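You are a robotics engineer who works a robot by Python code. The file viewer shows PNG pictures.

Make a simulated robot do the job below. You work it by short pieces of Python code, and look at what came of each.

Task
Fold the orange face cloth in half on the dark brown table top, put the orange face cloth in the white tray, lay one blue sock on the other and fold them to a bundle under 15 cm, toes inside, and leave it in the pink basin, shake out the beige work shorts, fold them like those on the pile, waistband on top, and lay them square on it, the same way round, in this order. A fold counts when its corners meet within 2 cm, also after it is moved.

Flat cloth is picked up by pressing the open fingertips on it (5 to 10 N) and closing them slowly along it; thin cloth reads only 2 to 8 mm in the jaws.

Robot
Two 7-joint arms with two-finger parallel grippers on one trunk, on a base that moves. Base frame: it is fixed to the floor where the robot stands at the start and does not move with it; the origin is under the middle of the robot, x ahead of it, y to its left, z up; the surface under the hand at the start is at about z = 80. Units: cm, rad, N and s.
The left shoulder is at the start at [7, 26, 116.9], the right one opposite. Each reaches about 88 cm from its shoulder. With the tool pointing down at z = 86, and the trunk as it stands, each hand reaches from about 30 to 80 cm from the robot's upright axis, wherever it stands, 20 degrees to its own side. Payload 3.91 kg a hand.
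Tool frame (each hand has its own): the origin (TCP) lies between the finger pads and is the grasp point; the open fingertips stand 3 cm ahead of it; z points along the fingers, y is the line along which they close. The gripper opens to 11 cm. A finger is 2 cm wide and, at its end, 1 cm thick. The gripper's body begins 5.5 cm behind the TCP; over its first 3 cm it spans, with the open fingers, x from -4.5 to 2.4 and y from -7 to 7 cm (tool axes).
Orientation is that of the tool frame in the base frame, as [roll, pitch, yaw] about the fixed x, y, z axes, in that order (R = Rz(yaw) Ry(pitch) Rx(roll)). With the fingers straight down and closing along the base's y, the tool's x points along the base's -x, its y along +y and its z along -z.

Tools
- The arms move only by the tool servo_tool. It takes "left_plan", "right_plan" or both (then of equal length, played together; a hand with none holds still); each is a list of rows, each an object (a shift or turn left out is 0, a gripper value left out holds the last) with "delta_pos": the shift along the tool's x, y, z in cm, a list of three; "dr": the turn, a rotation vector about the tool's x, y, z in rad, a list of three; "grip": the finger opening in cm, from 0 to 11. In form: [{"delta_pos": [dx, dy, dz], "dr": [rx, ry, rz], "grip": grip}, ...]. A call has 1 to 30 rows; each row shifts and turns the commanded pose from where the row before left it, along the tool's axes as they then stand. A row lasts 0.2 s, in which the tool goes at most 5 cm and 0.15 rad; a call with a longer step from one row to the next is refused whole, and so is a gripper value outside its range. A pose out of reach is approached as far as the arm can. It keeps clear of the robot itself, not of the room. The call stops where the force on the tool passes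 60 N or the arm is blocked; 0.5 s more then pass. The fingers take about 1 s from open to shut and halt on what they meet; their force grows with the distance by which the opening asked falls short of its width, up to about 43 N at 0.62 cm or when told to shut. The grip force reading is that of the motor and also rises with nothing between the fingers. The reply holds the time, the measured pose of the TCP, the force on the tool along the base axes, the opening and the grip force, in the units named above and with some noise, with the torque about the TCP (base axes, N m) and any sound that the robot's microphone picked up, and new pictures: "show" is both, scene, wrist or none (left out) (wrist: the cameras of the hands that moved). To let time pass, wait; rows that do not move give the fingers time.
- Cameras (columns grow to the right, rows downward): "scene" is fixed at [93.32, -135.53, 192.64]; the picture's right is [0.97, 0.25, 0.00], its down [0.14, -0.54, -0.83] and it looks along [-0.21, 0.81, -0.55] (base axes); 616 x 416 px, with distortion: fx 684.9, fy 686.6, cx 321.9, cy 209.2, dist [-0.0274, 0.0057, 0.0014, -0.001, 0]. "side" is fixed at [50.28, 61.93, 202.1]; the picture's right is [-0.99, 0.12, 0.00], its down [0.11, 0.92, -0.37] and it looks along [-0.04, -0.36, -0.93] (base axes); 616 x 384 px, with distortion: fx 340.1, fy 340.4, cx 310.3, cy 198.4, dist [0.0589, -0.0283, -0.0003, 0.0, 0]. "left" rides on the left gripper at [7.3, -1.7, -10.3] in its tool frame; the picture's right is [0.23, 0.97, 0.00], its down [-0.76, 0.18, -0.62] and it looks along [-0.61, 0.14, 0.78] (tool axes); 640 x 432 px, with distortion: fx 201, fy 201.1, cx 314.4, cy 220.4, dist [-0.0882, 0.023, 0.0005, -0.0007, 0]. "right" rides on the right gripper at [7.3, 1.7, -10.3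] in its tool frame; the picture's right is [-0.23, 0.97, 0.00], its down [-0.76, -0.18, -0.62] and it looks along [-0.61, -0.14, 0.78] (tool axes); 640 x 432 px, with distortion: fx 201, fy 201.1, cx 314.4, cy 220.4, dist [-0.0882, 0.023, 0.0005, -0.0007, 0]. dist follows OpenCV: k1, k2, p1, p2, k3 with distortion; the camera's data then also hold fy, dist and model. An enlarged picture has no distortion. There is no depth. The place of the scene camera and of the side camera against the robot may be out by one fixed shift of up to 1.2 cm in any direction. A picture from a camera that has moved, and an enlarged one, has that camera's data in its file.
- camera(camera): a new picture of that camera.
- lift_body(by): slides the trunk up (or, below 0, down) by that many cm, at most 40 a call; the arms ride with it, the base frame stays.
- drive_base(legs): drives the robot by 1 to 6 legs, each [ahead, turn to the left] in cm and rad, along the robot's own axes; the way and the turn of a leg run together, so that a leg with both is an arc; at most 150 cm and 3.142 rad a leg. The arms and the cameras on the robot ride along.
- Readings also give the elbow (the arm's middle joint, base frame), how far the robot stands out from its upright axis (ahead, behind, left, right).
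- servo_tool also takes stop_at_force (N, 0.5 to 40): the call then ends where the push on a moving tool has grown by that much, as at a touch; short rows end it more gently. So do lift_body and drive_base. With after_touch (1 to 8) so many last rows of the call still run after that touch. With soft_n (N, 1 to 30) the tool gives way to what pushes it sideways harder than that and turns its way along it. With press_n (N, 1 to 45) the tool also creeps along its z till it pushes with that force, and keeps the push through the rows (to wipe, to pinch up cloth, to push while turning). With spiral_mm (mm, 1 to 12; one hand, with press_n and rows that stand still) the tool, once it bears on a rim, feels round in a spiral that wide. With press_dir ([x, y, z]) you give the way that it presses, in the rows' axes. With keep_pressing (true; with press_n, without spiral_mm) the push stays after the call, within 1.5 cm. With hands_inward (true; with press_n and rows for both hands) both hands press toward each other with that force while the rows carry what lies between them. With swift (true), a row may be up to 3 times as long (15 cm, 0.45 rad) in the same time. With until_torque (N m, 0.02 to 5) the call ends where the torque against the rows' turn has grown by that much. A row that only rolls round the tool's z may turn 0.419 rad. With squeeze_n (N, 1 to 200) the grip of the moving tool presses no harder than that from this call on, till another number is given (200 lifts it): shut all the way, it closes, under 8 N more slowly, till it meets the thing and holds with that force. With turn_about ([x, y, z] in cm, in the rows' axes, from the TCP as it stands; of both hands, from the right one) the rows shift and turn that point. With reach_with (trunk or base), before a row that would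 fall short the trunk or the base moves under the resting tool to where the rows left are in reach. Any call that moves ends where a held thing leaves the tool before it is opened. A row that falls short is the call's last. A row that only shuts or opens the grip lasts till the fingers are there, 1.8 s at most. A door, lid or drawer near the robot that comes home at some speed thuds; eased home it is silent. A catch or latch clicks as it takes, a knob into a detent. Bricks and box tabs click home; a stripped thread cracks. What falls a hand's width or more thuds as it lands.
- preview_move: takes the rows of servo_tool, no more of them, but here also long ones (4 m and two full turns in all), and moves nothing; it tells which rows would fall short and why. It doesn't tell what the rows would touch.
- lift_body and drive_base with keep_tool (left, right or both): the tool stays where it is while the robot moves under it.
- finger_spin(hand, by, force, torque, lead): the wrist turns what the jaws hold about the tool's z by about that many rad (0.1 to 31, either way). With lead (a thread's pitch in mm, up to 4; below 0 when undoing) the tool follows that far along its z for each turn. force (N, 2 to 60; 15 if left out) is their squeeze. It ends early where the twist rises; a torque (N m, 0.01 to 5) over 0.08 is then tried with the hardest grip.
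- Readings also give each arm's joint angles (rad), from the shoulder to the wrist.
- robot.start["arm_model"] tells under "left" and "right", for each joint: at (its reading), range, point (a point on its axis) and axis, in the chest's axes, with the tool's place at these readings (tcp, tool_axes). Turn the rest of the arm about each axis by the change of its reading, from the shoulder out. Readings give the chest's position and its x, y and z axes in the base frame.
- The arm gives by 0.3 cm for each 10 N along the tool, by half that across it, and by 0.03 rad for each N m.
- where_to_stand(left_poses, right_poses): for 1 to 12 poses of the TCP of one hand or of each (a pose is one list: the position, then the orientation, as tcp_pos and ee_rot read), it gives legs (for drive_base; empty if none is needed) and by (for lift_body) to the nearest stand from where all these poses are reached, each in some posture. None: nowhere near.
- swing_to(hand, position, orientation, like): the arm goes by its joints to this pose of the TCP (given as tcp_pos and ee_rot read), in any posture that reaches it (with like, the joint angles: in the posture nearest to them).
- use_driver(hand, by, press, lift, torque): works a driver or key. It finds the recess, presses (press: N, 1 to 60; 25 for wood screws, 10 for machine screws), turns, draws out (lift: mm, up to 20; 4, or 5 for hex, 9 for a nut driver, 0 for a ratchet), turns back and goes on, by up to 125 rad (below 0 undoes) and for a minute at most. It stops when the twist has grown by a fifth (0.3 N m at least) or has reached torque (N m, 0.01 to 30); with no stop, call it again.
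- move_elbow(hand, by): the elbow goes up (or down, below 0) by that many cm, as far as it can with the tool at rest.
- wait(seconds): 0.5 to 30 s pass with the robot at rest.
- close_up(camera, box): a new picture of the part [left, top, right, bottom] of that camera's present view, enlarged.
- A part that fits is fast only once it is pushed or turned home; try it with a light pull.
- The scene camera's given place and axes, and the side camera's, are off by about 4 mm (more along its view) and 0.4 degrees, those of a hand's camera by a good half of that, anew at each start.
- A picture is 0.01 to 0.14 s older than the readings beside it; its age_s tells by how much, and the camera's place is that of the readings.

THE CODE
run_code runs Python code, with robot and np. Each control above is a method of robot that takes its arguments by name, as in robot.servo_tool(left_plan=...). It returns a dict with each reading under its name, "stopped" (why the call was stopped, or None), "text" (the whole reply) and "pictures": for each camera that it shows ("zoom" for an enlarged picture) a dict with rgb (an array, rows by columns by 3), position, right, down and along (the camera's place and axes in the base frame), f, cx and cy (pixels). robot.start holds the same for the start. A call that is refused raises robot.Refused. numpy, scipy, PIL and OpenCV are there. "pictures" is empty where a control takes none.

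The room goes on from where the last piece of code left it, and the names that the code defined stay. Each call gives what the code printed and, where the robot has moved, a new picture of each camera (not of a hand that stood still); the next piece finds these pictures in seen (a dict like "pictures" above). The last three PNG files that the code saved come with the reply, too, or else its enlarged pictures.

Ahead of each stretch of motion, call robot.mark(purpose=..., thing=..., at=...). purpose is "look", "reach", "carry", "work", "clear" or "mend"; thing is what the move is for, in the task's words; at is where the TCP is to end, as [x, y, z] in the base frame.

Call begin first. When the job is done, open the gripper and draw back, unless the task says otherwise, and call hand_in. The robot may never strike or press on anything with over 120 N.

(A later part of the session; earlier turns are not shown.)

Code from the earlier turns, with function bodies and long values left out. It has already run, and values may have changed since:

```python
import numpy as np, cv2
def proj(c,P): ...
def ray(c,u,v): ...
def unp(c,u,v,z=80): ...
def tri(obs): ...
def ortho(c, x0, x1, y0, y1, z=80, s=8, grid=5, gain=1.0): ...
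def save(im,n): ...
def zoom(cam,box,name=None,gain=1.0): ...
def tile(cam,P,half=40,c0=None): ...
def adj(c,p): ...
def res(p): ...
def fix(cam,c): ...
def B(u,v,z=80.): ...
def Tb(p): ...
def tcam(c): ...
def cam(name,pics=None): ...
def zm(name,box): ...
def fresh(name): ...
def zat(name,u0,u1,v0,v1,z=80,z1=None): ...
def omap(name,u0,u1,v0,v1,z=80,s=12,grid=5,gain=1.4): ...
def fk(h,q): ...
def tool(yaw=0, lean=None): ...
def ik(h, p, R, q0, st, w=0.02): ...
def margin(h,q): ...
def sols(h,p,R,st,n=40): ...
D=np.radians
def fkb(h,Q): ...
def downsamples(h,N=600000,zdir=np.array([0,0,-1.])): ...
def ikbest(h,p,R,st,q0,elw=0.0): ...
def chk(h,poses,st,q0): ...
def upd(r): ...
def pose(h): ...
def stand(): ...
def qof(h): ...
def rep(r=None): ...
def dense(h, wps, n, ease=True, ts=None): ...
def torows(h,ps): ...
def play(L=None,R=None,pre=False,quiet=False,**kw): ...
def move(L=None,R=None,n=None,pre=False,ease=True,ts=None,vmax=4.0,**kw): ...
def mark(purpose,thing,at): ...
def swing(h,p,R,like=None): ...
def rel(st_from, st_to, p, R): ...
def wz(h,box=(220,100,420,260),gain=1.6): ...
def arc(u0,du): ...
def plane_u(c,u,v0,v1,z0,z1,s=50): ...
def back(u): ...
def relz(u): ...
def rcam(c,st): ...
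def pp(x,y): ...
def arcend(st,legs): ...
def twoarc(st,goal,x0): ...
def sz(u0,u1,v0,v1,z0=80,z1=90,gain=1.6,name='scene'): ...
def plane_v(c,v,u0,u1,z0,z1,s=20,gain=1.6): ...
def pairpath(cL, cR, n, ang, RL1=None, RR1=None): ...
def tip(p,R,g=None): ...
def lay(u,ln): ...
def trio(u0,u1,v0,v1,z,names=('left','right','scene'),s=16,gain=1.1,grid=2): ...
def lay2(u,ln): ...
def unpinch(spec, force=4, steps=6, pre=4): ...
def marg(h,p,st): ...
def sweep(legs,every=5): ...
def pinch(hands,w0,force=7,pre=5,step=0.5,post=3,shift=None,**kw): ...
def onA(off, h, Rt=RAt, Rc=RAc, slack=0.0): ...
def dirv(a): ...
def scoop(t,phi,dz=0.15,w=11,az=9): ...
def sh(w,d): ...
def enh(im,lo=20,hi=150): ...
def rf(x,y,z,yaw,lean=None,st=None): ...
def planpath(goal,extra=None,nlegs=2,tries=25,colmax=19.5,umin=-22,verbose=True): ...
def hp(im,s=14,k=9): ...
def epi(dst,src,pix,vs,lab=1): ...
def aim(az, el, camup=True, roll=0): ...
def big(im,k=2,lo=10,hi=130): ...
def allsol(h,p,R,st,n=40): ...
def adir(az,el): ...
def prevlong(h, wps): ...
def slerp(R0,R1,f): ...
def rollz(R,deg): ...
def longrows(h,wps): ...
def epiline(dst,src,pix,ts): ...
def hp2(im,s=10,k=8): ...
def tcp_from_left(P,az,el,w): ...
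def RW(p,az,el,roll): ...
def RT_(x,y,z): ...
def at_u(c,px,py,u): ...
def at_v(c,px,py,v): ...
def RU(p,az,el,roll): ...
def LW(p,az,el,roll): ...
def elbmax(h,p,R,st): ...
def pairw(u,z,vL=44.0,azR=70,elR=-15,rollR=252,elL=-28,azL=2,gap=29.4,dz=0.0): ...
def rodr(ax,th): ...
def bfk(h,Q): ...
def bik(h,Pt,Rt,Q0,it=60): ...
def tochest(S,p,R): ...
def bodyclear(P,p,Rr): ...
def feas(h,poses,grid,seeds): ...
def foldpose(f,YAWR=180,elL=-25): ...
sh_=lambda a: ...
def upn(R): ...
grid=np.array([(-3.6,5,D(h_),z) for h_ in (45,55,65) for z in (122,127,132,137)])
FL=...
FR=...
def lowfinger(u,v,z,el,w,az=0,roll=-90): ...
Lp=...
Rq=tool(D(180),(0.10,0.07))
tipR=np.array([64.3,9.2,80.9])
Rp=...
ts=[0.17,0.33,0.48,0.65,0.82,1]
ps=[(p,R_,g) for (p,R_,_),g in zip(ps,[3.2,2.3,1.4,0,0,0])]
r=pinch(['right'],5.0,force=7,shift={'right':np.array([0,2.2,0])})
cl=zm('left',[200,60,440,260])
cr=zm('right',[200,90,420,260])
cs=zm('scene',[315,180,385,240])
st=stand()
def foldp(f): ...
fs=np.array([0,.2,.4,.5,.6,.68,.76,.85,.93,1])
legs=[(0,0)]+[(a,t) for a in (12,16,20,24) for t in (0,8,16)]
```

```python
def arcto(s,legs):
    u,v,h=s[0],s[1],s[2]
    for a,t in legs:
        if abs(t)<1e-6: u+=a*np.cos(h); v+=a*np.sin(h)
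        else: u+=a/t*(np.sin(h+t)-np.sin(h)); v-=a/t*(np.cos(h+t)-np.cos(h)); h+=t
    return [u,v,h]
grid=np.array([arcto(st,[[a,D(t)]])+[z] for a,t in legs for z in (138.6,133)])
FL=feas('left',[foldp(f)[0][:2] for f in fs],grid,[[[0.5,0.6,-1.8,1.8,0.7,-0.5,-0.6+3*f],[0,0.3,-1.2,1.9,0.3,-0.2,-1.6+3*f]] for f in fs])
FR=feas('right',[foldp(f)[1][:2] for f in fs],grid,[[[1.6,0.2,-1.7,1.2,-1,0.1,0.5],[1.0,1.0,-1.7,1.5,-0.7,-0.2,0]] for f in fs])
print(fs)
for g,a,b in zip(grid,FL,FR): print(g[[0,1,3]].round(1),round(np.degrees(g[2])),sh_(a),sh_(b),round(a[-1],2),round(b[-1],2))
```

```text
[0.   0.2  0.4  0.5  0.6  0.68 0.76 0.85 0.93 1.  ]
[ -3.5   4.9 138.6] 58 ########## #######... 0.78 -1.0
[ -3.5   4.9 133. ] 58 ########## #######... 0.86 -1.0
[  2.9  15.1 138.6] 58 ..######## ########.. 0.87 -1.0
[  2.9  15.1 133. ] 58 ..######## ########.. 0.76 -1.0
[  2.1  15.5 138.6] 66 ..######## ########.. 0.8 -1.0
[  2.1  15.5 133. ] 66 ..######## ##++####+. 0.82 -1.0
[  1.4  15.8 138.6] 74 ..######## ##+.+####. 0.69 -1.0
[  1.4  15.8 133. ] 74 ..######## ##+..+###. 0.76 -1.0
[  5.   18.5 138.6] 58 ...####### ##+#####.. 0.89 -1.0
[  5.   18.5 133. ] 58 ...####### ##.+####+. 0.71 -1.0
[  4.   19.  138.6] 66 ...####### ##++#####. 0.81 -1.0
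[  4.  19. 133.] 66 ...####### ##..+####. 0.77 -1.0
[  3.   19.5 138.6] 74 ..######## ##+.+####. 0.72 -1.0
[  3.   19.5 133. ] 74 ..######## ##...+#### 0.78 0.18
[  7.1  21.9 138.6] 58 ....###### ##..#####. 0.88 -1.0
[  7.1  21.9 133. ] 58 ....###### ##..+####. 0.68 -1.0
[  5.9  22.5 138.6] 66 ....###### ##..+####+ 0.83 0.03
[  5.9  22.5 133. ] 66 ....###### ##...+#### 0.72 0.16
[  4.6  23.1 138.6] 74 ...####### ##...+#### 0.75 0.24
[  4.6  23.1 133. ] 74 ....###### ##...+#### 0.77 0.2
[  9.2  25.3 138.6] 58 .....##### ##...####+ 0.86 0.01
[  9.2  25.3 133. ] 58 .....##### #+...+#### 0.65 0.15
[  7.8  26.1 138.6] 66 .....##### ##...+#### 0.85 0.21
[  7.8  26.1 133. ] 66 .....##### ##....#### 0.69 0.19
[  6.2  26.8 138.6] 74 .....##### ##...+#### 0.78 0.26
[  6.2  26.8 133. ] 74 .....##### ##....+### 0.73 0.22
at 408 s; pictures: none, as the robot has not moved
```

```python
def foldrows(f0,f1,n,ein=True,eout=True):
    x=np.arange(1,n+1)/n
    s=0.5*(x-np.sin(2*np.pi*x)/(2*np.pi))+0.5*x
    # even out by path length
    ff=np.linspace(f0,f1,200); P=np.array([foldp(f)[1][0] for f in ff]); d=np.r_[0,np.cumsum(np.linalg.norm(np.diff(P,axis=0),axis=1)+0.03)]
    fr=np.interp(s,d/d[-1],ff)
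    return [foldp(f)[0] for f in fr],[foldp(f)[1] for f in fr]
La,Ra=foldrows(0,0.53,22); Lb,Rb=foldrows(0.53,0.75,8)
r=play(L=La+Lb,R=Ra+Rb,pre=True)
if 'every row' in r['text']:
    mark('work','beige work shorts (fold lengthwise)',foldp(1)[1][0])
    r=play(L=La,R=Ra)
cs=zm('scene',[170,50,420,240]); big(cs['rgb'],2,10,130).save('a.png')
c3=zm('side',[240,170,440,370]); big(c3['rgb'],2,20,150).save('b.png')
```

```text
every row is in reach
{'left_plan': (np.float64(1.98), np.float64(0.109), 30), 'right_plan': (np.float64(3.17), np.float64(0.04), 30)}
left joints allow a turn about the tool's z of: [3.316, -2.967] | right joints allow a turn about the tool's z of: [2.793, -3.316]
L [19.54 29.49 97.  ] z [ 0.95 -0.   -0.31] yaw 1 open 0.31 gf 42.6 F [ 0.21 -1.06  0.3 ] q [-0.2   0.17 -0.69  1.98 -0.33 -0.46  0.14] el [-28.52  22.63 101.3 ]
R [ 61.73  32.98 108.86] z [ 0.41  0.18 -0.89] yaw -171 open 0.47 gf 8.7 F [-1.18  0.22 -1.2 ] q [ 1.62  0.83 -1.84  1.74 -1.29 -0.47  0.22] el [ 58.81   7.09 139.2 ]
stand -3.5 4.9 58.0 z 138.7 t 412.8
at 414 s; pictures: scene, right, left, side, a.png, b.png
```

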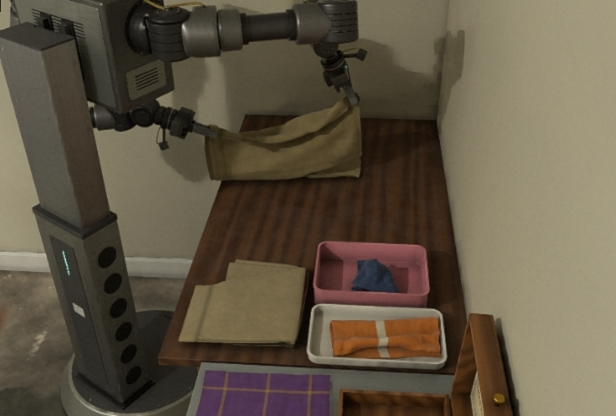

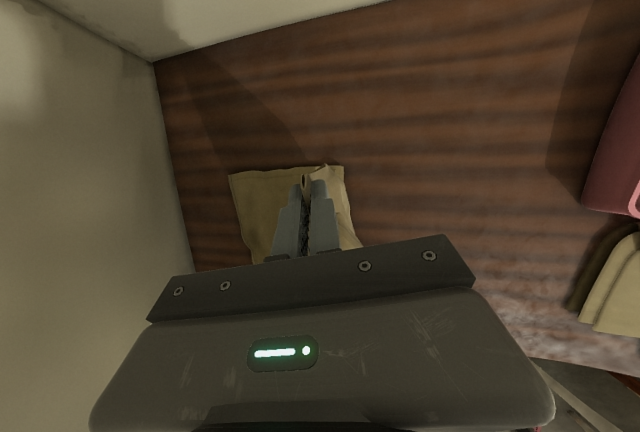

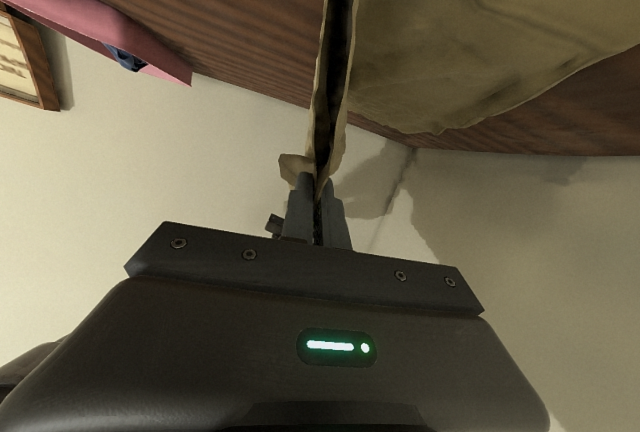

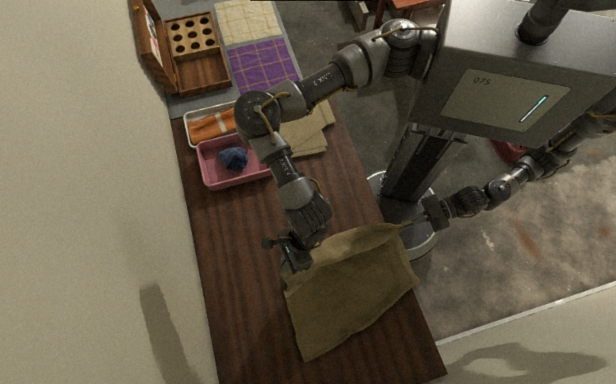

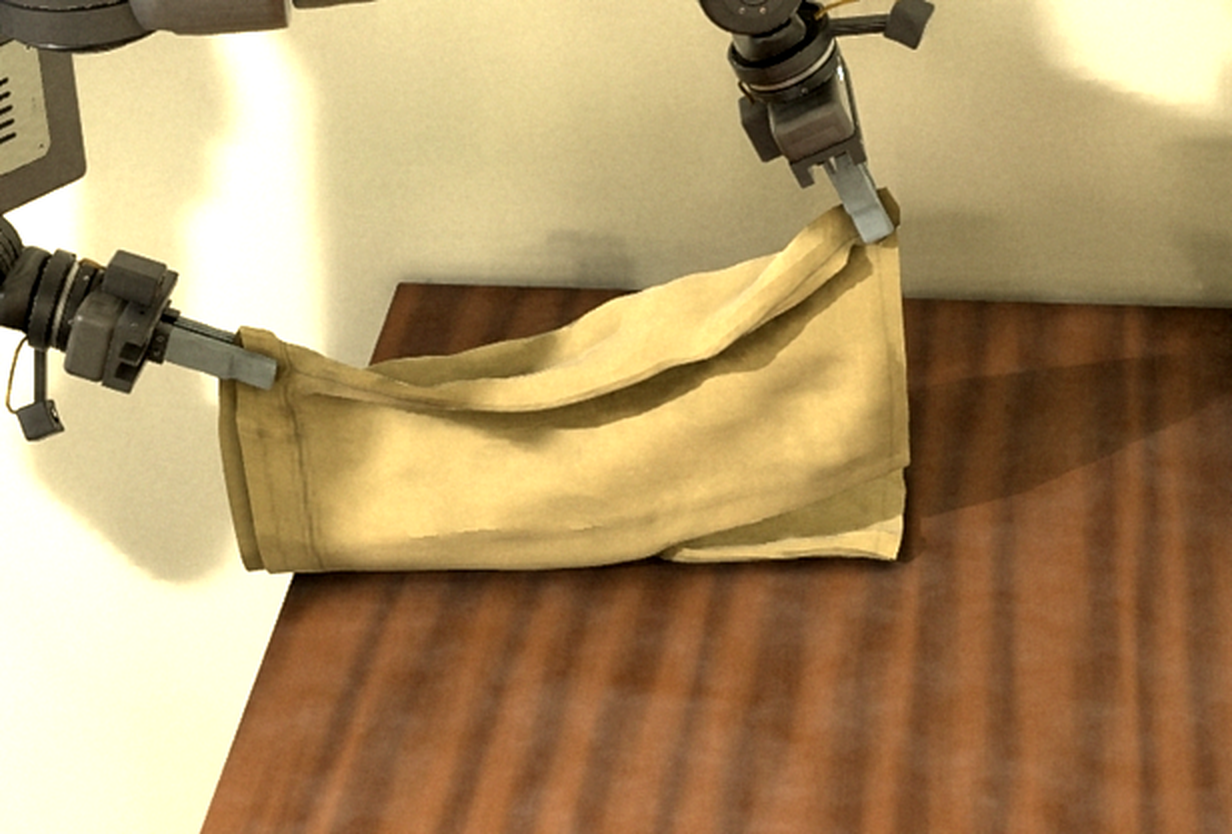

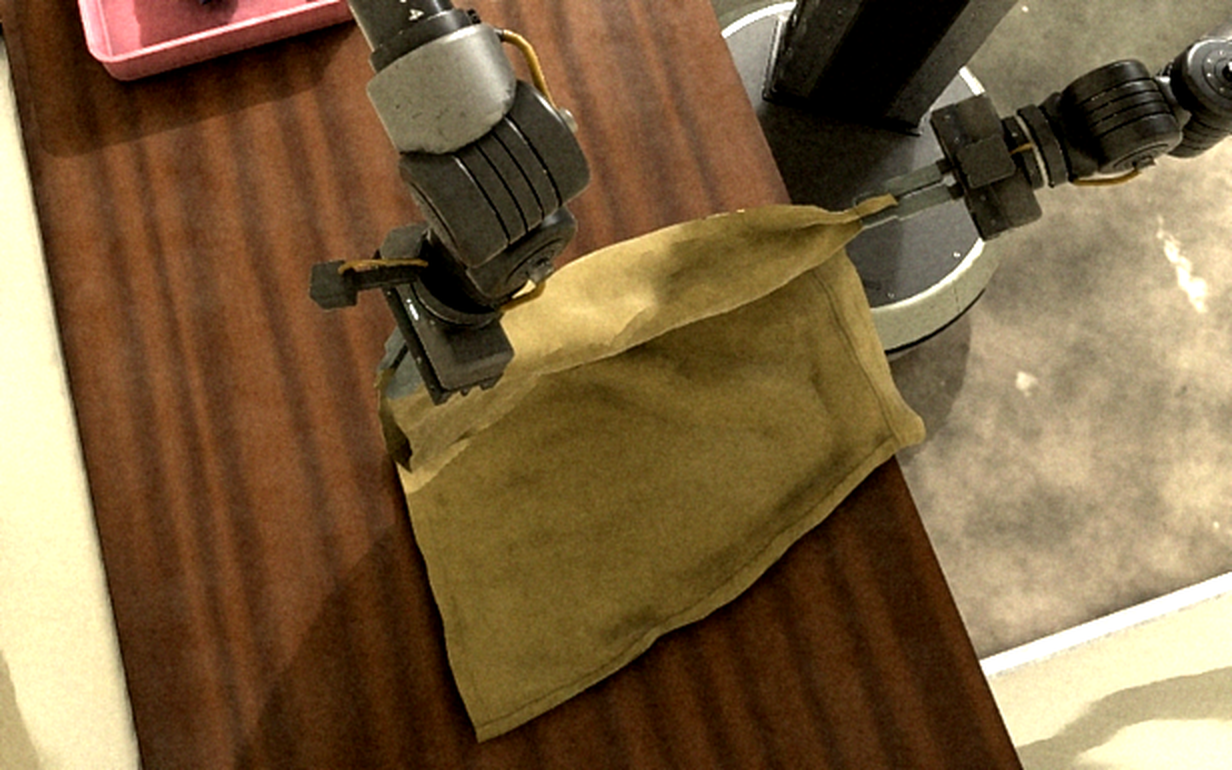

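```python
cs=zm('scene',[290,80,400,190]); big(cs['rgb'],2,10,130).save('a.png')
c3=zm('side',[255,235,335,310]); big(c3['rgb'],2,20,150).save('b.png')
cr=zm('right',[210,140,380,260]); big(cr['rgb'],2,10,150).save('c.png')
```

```text
at 414 s; pictures: a.png, b.png, c.png
```

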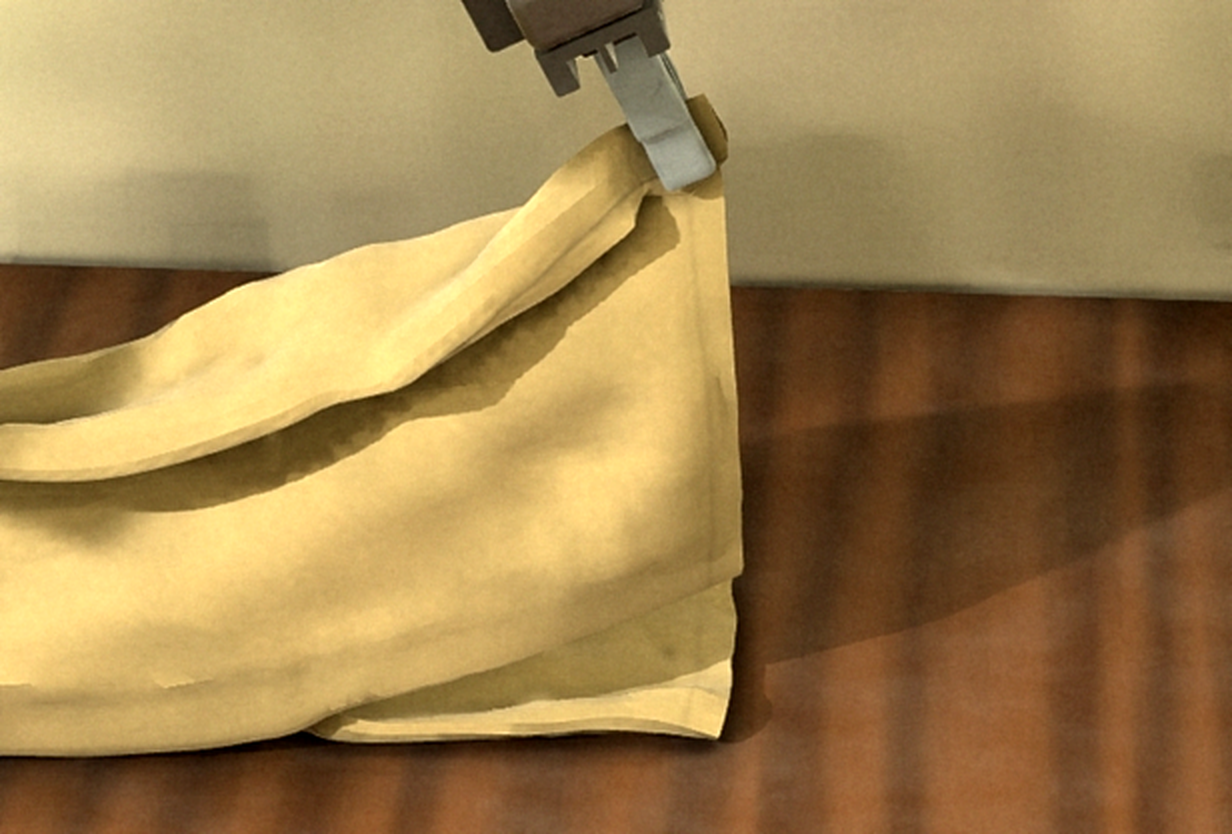

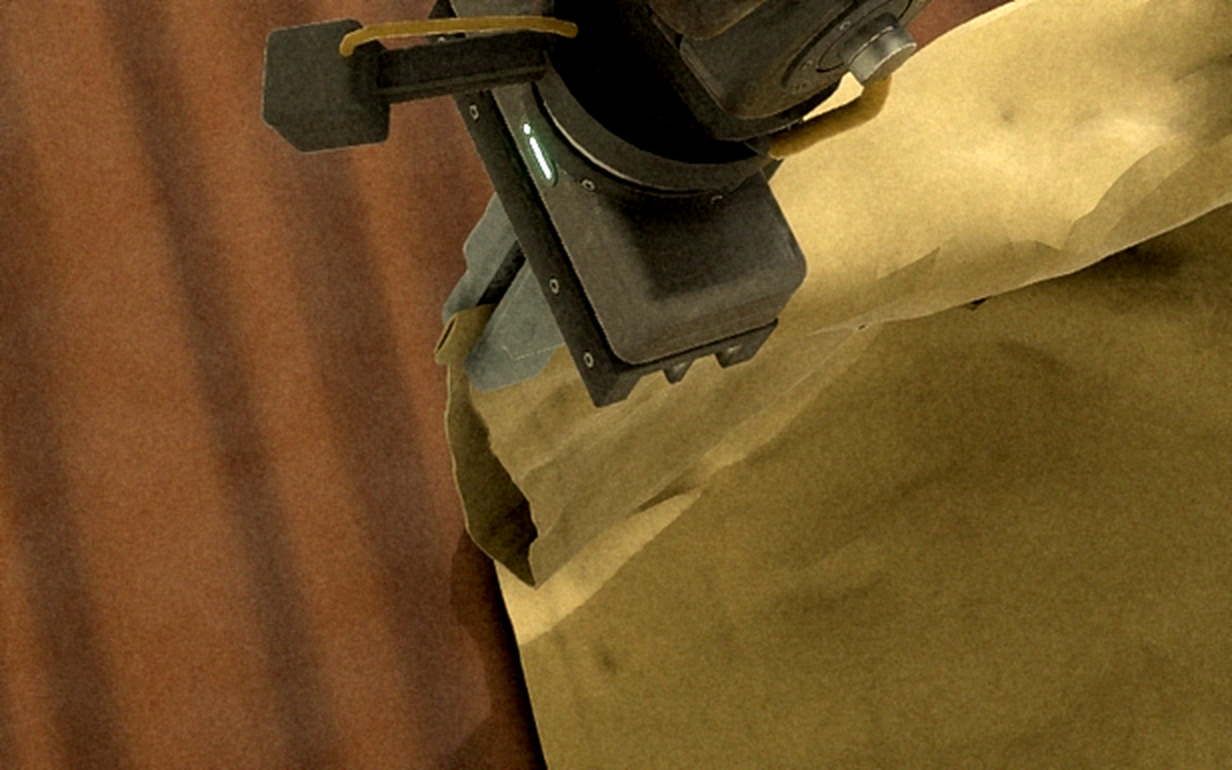

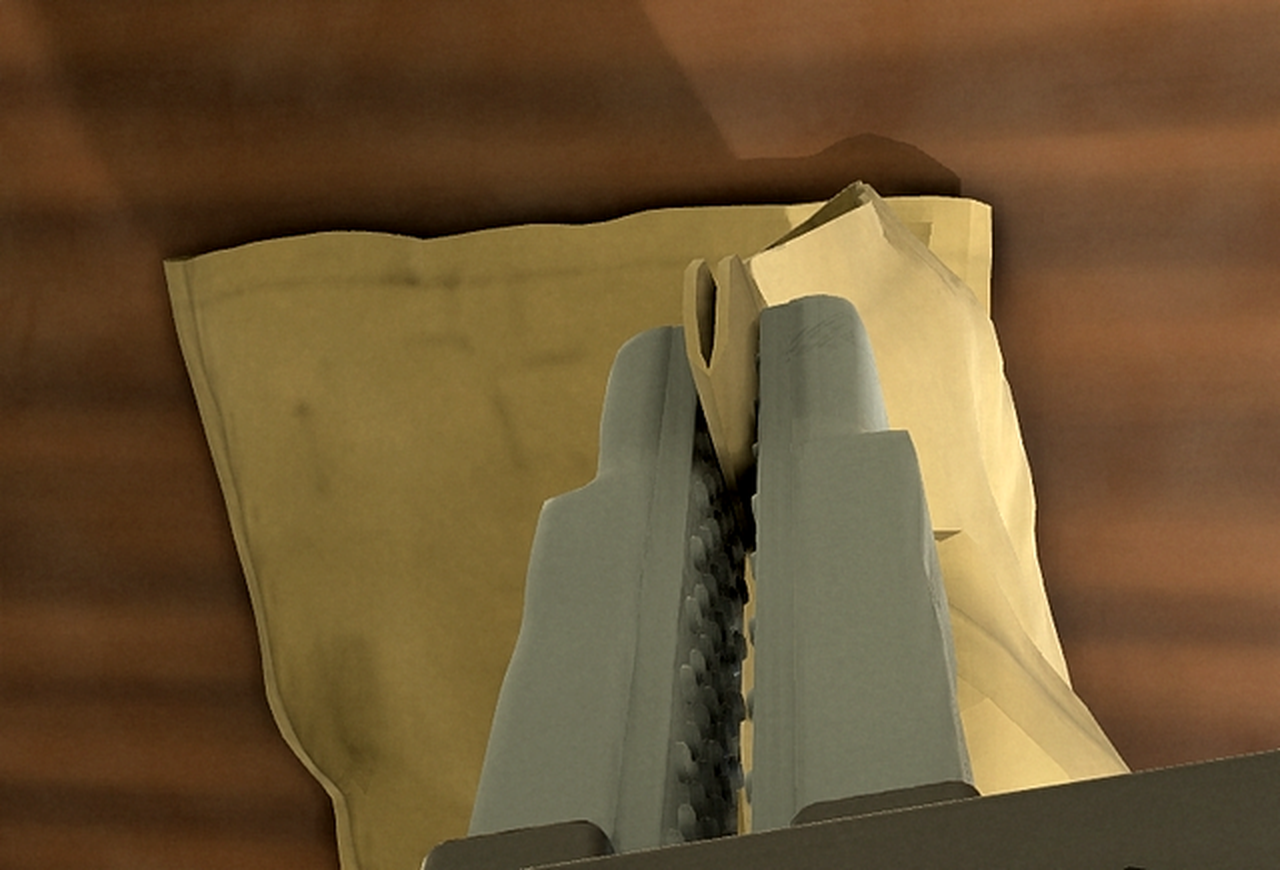

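```python
print('R inner',tri([(cs,742/2,574/2),(cr,860/2,183/2),(c3,537/2,585/2)]))
print('R inner sc+side',tri([(cs,742/2,574/2),(c3,537/2,585/2)]))
print('L inner',tri([(cs,722/2,738/2),(cr,992/2,206/2)]), unp(cs,722/2,738/2,80.5), unp(cr,992/2,206/2,81))
print('L outer',unp(cr,165/2,262/2,81),unp(cr,183/2,260/2,81.5))
c4=zm('side',[285,320,335,370]); 
im=omap('side',12,72,20,66,z=81,s=18,grid=5,gain=2.2); save(im,'a.png')
print(pose('right')[0]+3*pose('right')[1][:,2], pose('left')[0]+3*pose('left')[1][:,2])
```

```text
R inner (array([65.04, 36.87, 85.79]), [np.float64(0.8579197476250994), np.float64(0.5503701428153309), np.float64(1.014166459922722)])
R inner sc+side (array([65.  , 37.32, 85.73]), [np.float64(0.8730693437748651), np.float64(0.8730693437748541)])
L inner (array([64.85, 33.65, 80.07]), [np.float64(0.45600924998235487), np.float64(0.45600924998237735)]) [65.31 32.95 80.5 ] [64.39 33.56 81.  ]
L outer [64.26 59.33 81.  ] [64.29 58.32 81.5 ]
[ 62.96  33.52 106.18] [22.39 29.48 96.08]
at 414 s; pictures: a.png
```

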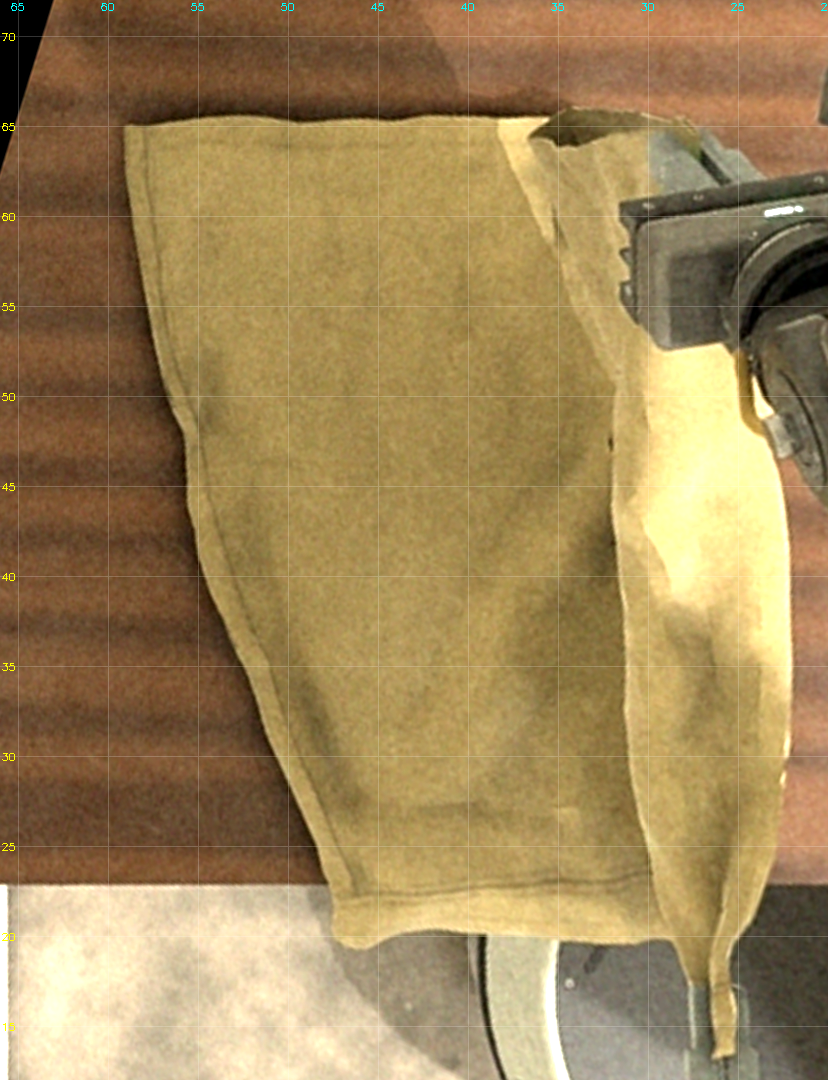

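```python
import inspect
print(stand(), pose('left'), pose('right'))
```

```text
(np.float64(-3.4890329297625273), np.float64(4.89534975410672), np.float64(1.012995099288601), 138.66) (array([19.54, 29.49, 97.  ]), array([[-0.31, -0.02,  0.95],
       [-0.09,  1.  , -0.  ],
       [-0.95, -0.08, -0.31]])) (array([ 61.73,  32.98, 108.86]), array([[ 0.9 ,  0.15,  0.41],
       [ 0.08, -0.98,  0.18],
       [ 0.43, -0.13, -0.89]]))
at 414 s; pictures: none, as the robot has not moved
```

```python
c=zm('scene',[90,130,400,340]); big(c['rgb'],2,10,200).save('a.png')
c2=zm('side',[190,90,420,260]); big(c2['rgb'],2,10,200).save('b.png')
c3=fresh('right'); big(c3['rgb'],2,10,200).save('c.png')
```

```text
at 414 s; pictures: a.png, b.png, c.png
```

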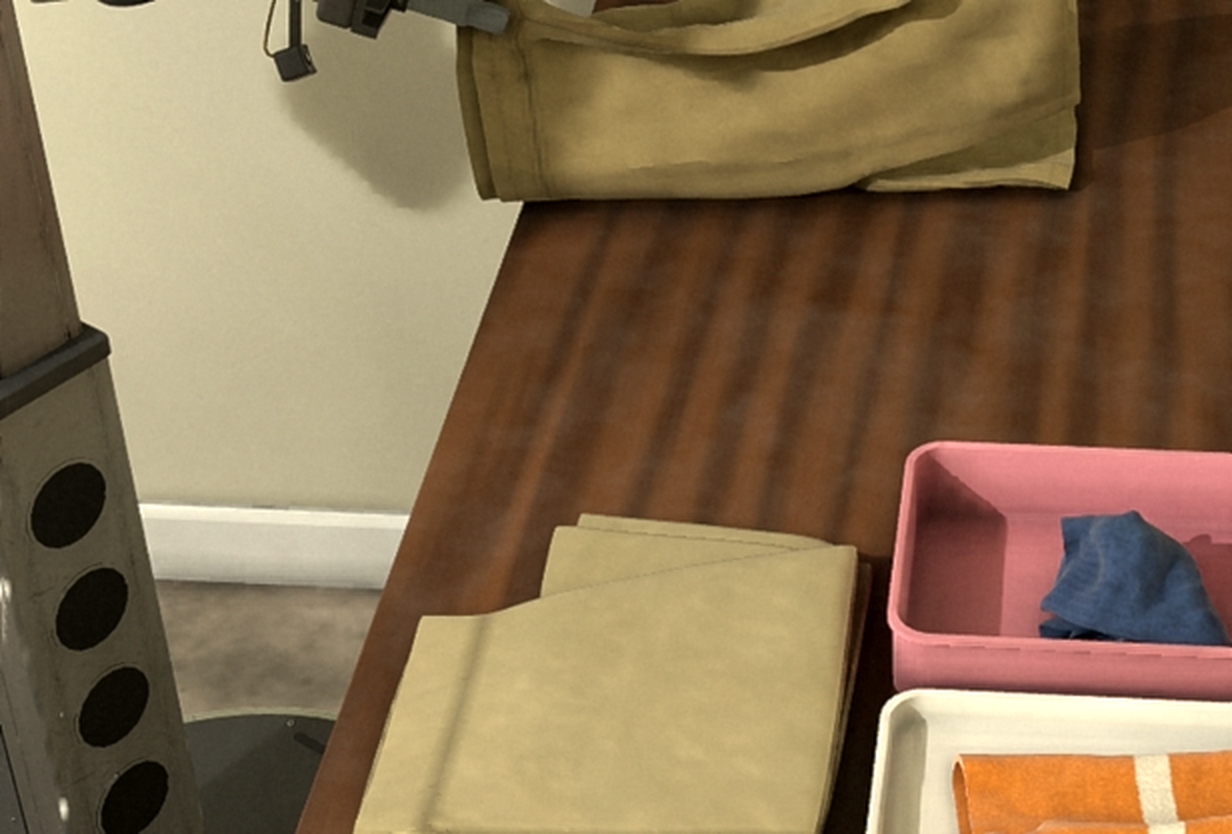

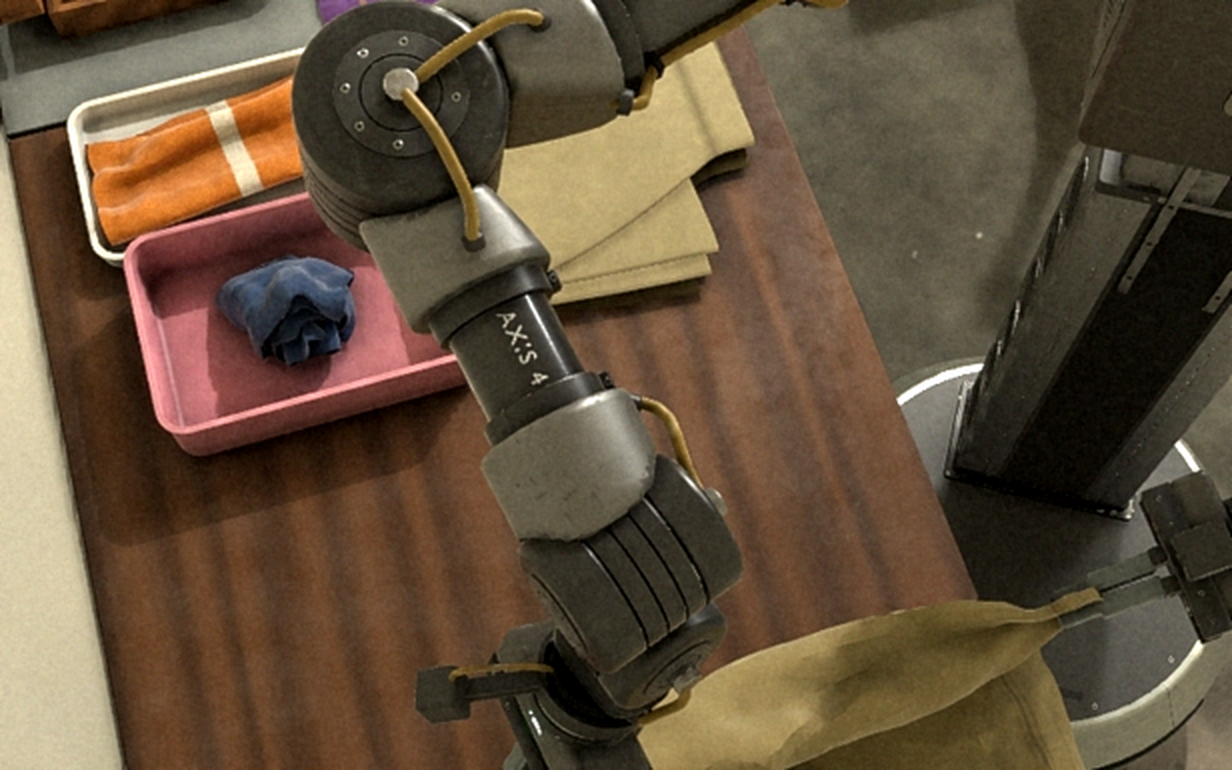

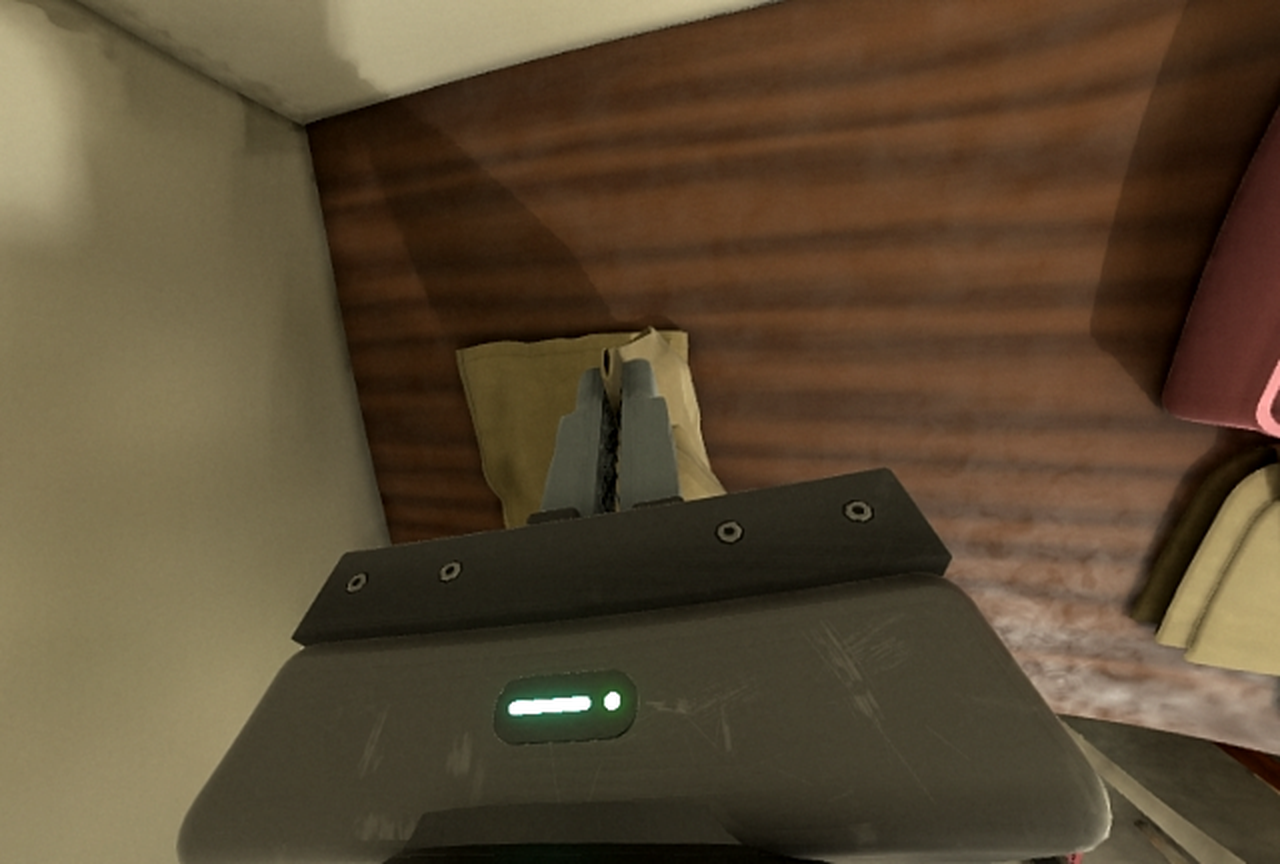

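```python
sc=fresh('scene'); sd=fresh('side')
def boxfor(c,pts,m=10):
    P=proj(c,np.array(pts,float)); return [P[:,0].min()-m,P[:,1].min()-m,P[:,0].max()+m,P[:,1].max()+m]
pts=[(14,26,78),(70,26,78),(70,62,80),(14,62,80),(14,30,110),(70,30,112)]
print(boxfor(sc,pts),boxfor(sd,pts))
c=zm('scene',np.clip(boxfor(sc,pts),0,615)); big(c['rgb'],2,10,200).save('a.png')
b=boxfor(sd,pts); b[3]=min(b[3],383)
c2=zm('side',b); big(c2['rgb'],2,10,200).save('b.png')
c3=fresh('left'); big(c3['rgb'],2,10,200).save('c.png')
```

```text
[np.float64(173.5743030661206), np.float64(77.94107748547277), np.float64(388.48624299760957), np.float64(206.88446130073802)] [np.float64(242.3050922479315), np.float64(194.33253234911538), np.float64(463.1311259729837), np.float64(387.40152471890997)]
at 414 s; pictures: a.png, b.png, c.png
```

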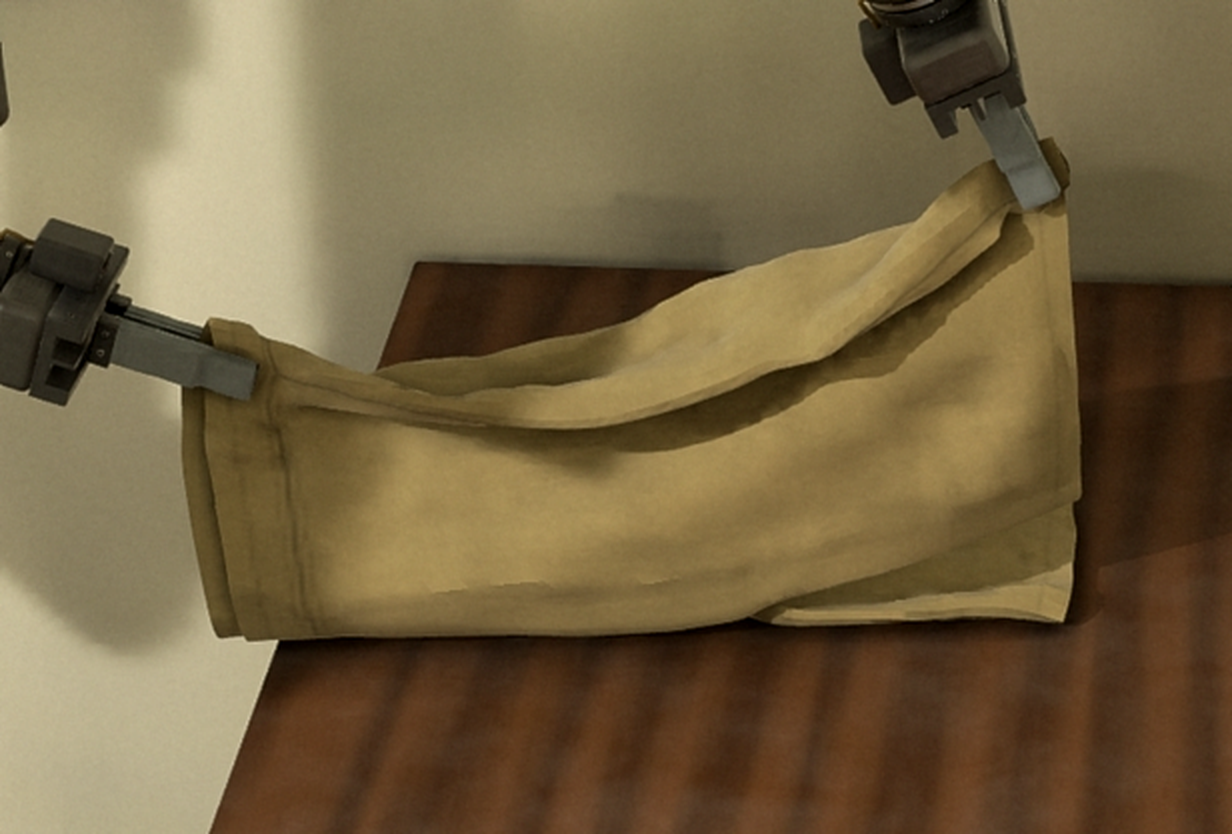

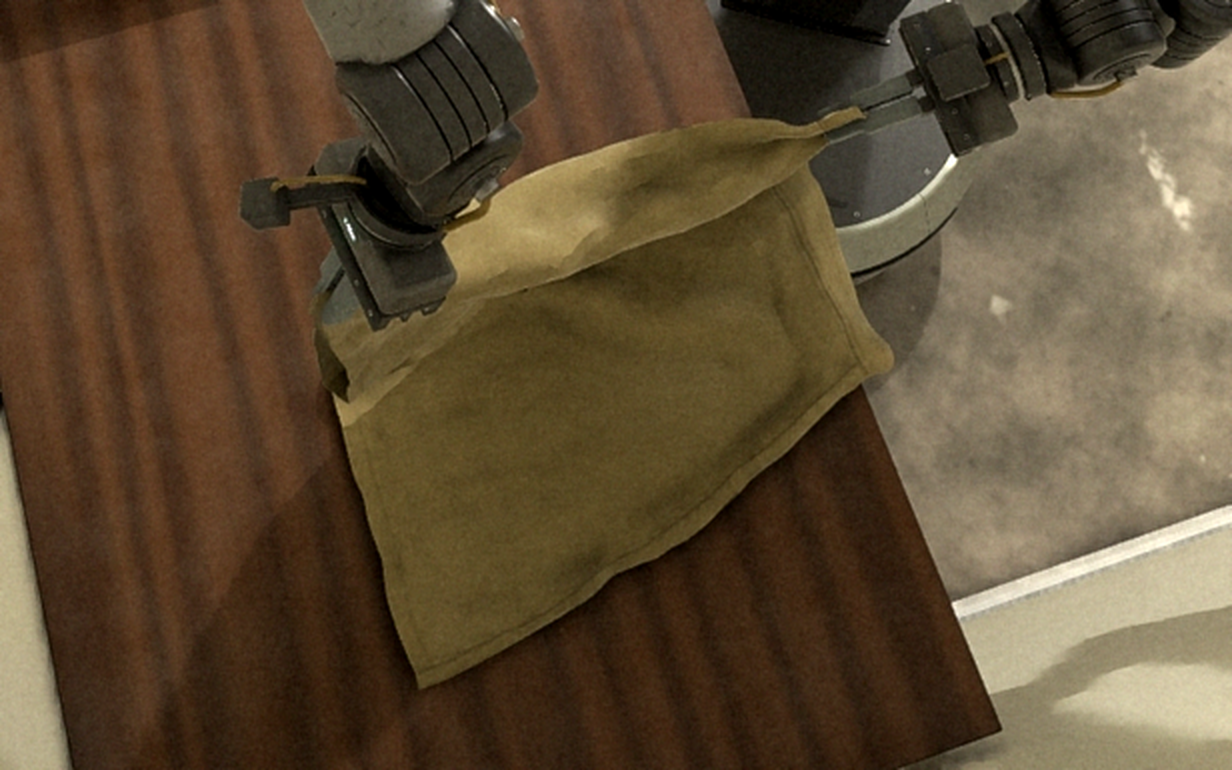

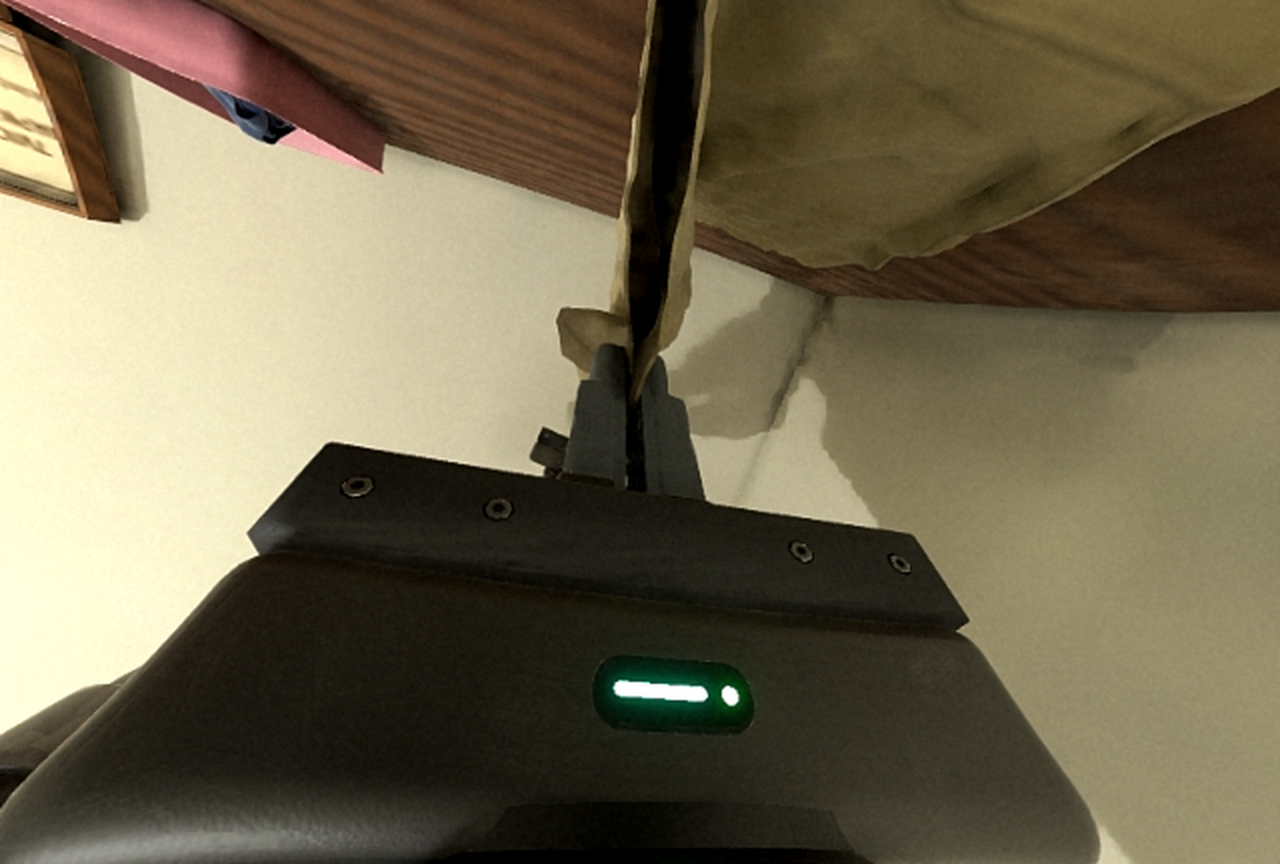

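```python
Rl0=pose('left')[1]
Lw=[tip(np.array([21.7,29.6,95.5]),Rl0)]
Rw=[tip(np.array([64.0,31.2,101.7]),tool(D(187),(0.42,0.02)))]
move(L=Lw,R=Rw,n=6,pre=True)
print(stand())
```

```text
every row is in reach
{'left_plan': (np.float64(0.23), np.float64(0.0), 6), 'right_plan': (np.float64(1.23), np.float64(0.042), 6)}
(np.float64(-3.4890329297625273), np.float64(4.89534975410672), np.float64(1.012995099288601), 138.66)
at 414 s; pictures: scene, side
```

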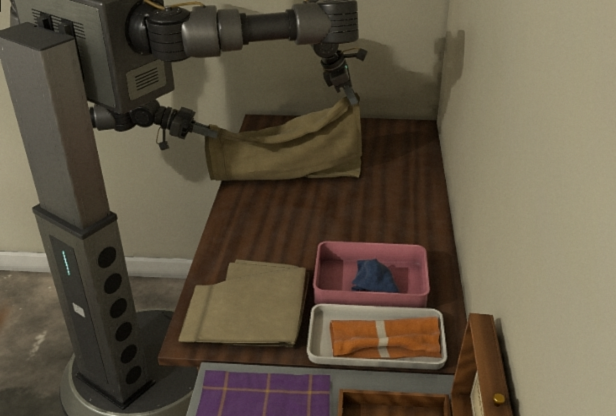

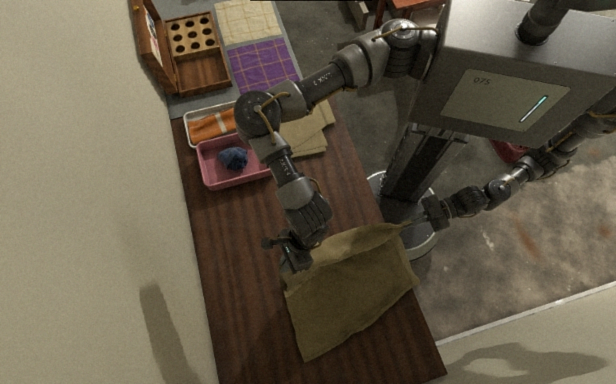

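```python
mark('work','beige work shorts',(62.8,31.2,105))
Rw=[tip(np.array([64.0,31.2,102.3]),tool(D(187),(0.42,0.02)))]
move(L=Lw,R=Rw,n=6)
cs=zm('scene',[173,78,388,207]); big(cs['rgb'],2,10,200).save('a.png')
cd=zm('side',[242,194,463,383]); big(cd['rgb'],2,10,200).save('b.png')
cr=zm('right',[200,130,400,280]); big(cr['rgb'],2,10,200).save('c.png')
```

```text
left joints allow a turn about the tool's z of: [3.316, -2.967] | right joints allow a turn about the tool's z of: [2.793, -3.316]
L [18.88 29.64 96.39] z [ 0.95 -0.   -0.31] yaw 1 open 0.31 gf 43.3 F [ 1.05 -0.91  0.3 ] q [-0.21  0.18 -0.68  1.98 -0.33 -0.43  0.14] el [-29.23  22.66 101.4 ]
R [ 62.83  31.18 105.01] z [ 0.41  0.02 -0.91] yaw -173 open 0.45 gf 8.8 F [-1.23 -0.07 -1.1 ] q [ 1.64  0.74 -2.04  1.61 -1.26 -0.37  0.21] el [ 57.87  10.23 139.5 ]
stand -3.5 4.9 58.0 z 138.7 t 415.5
at 416 s; pictures: scene, right, left, side, a.png, b.png, c.png
```

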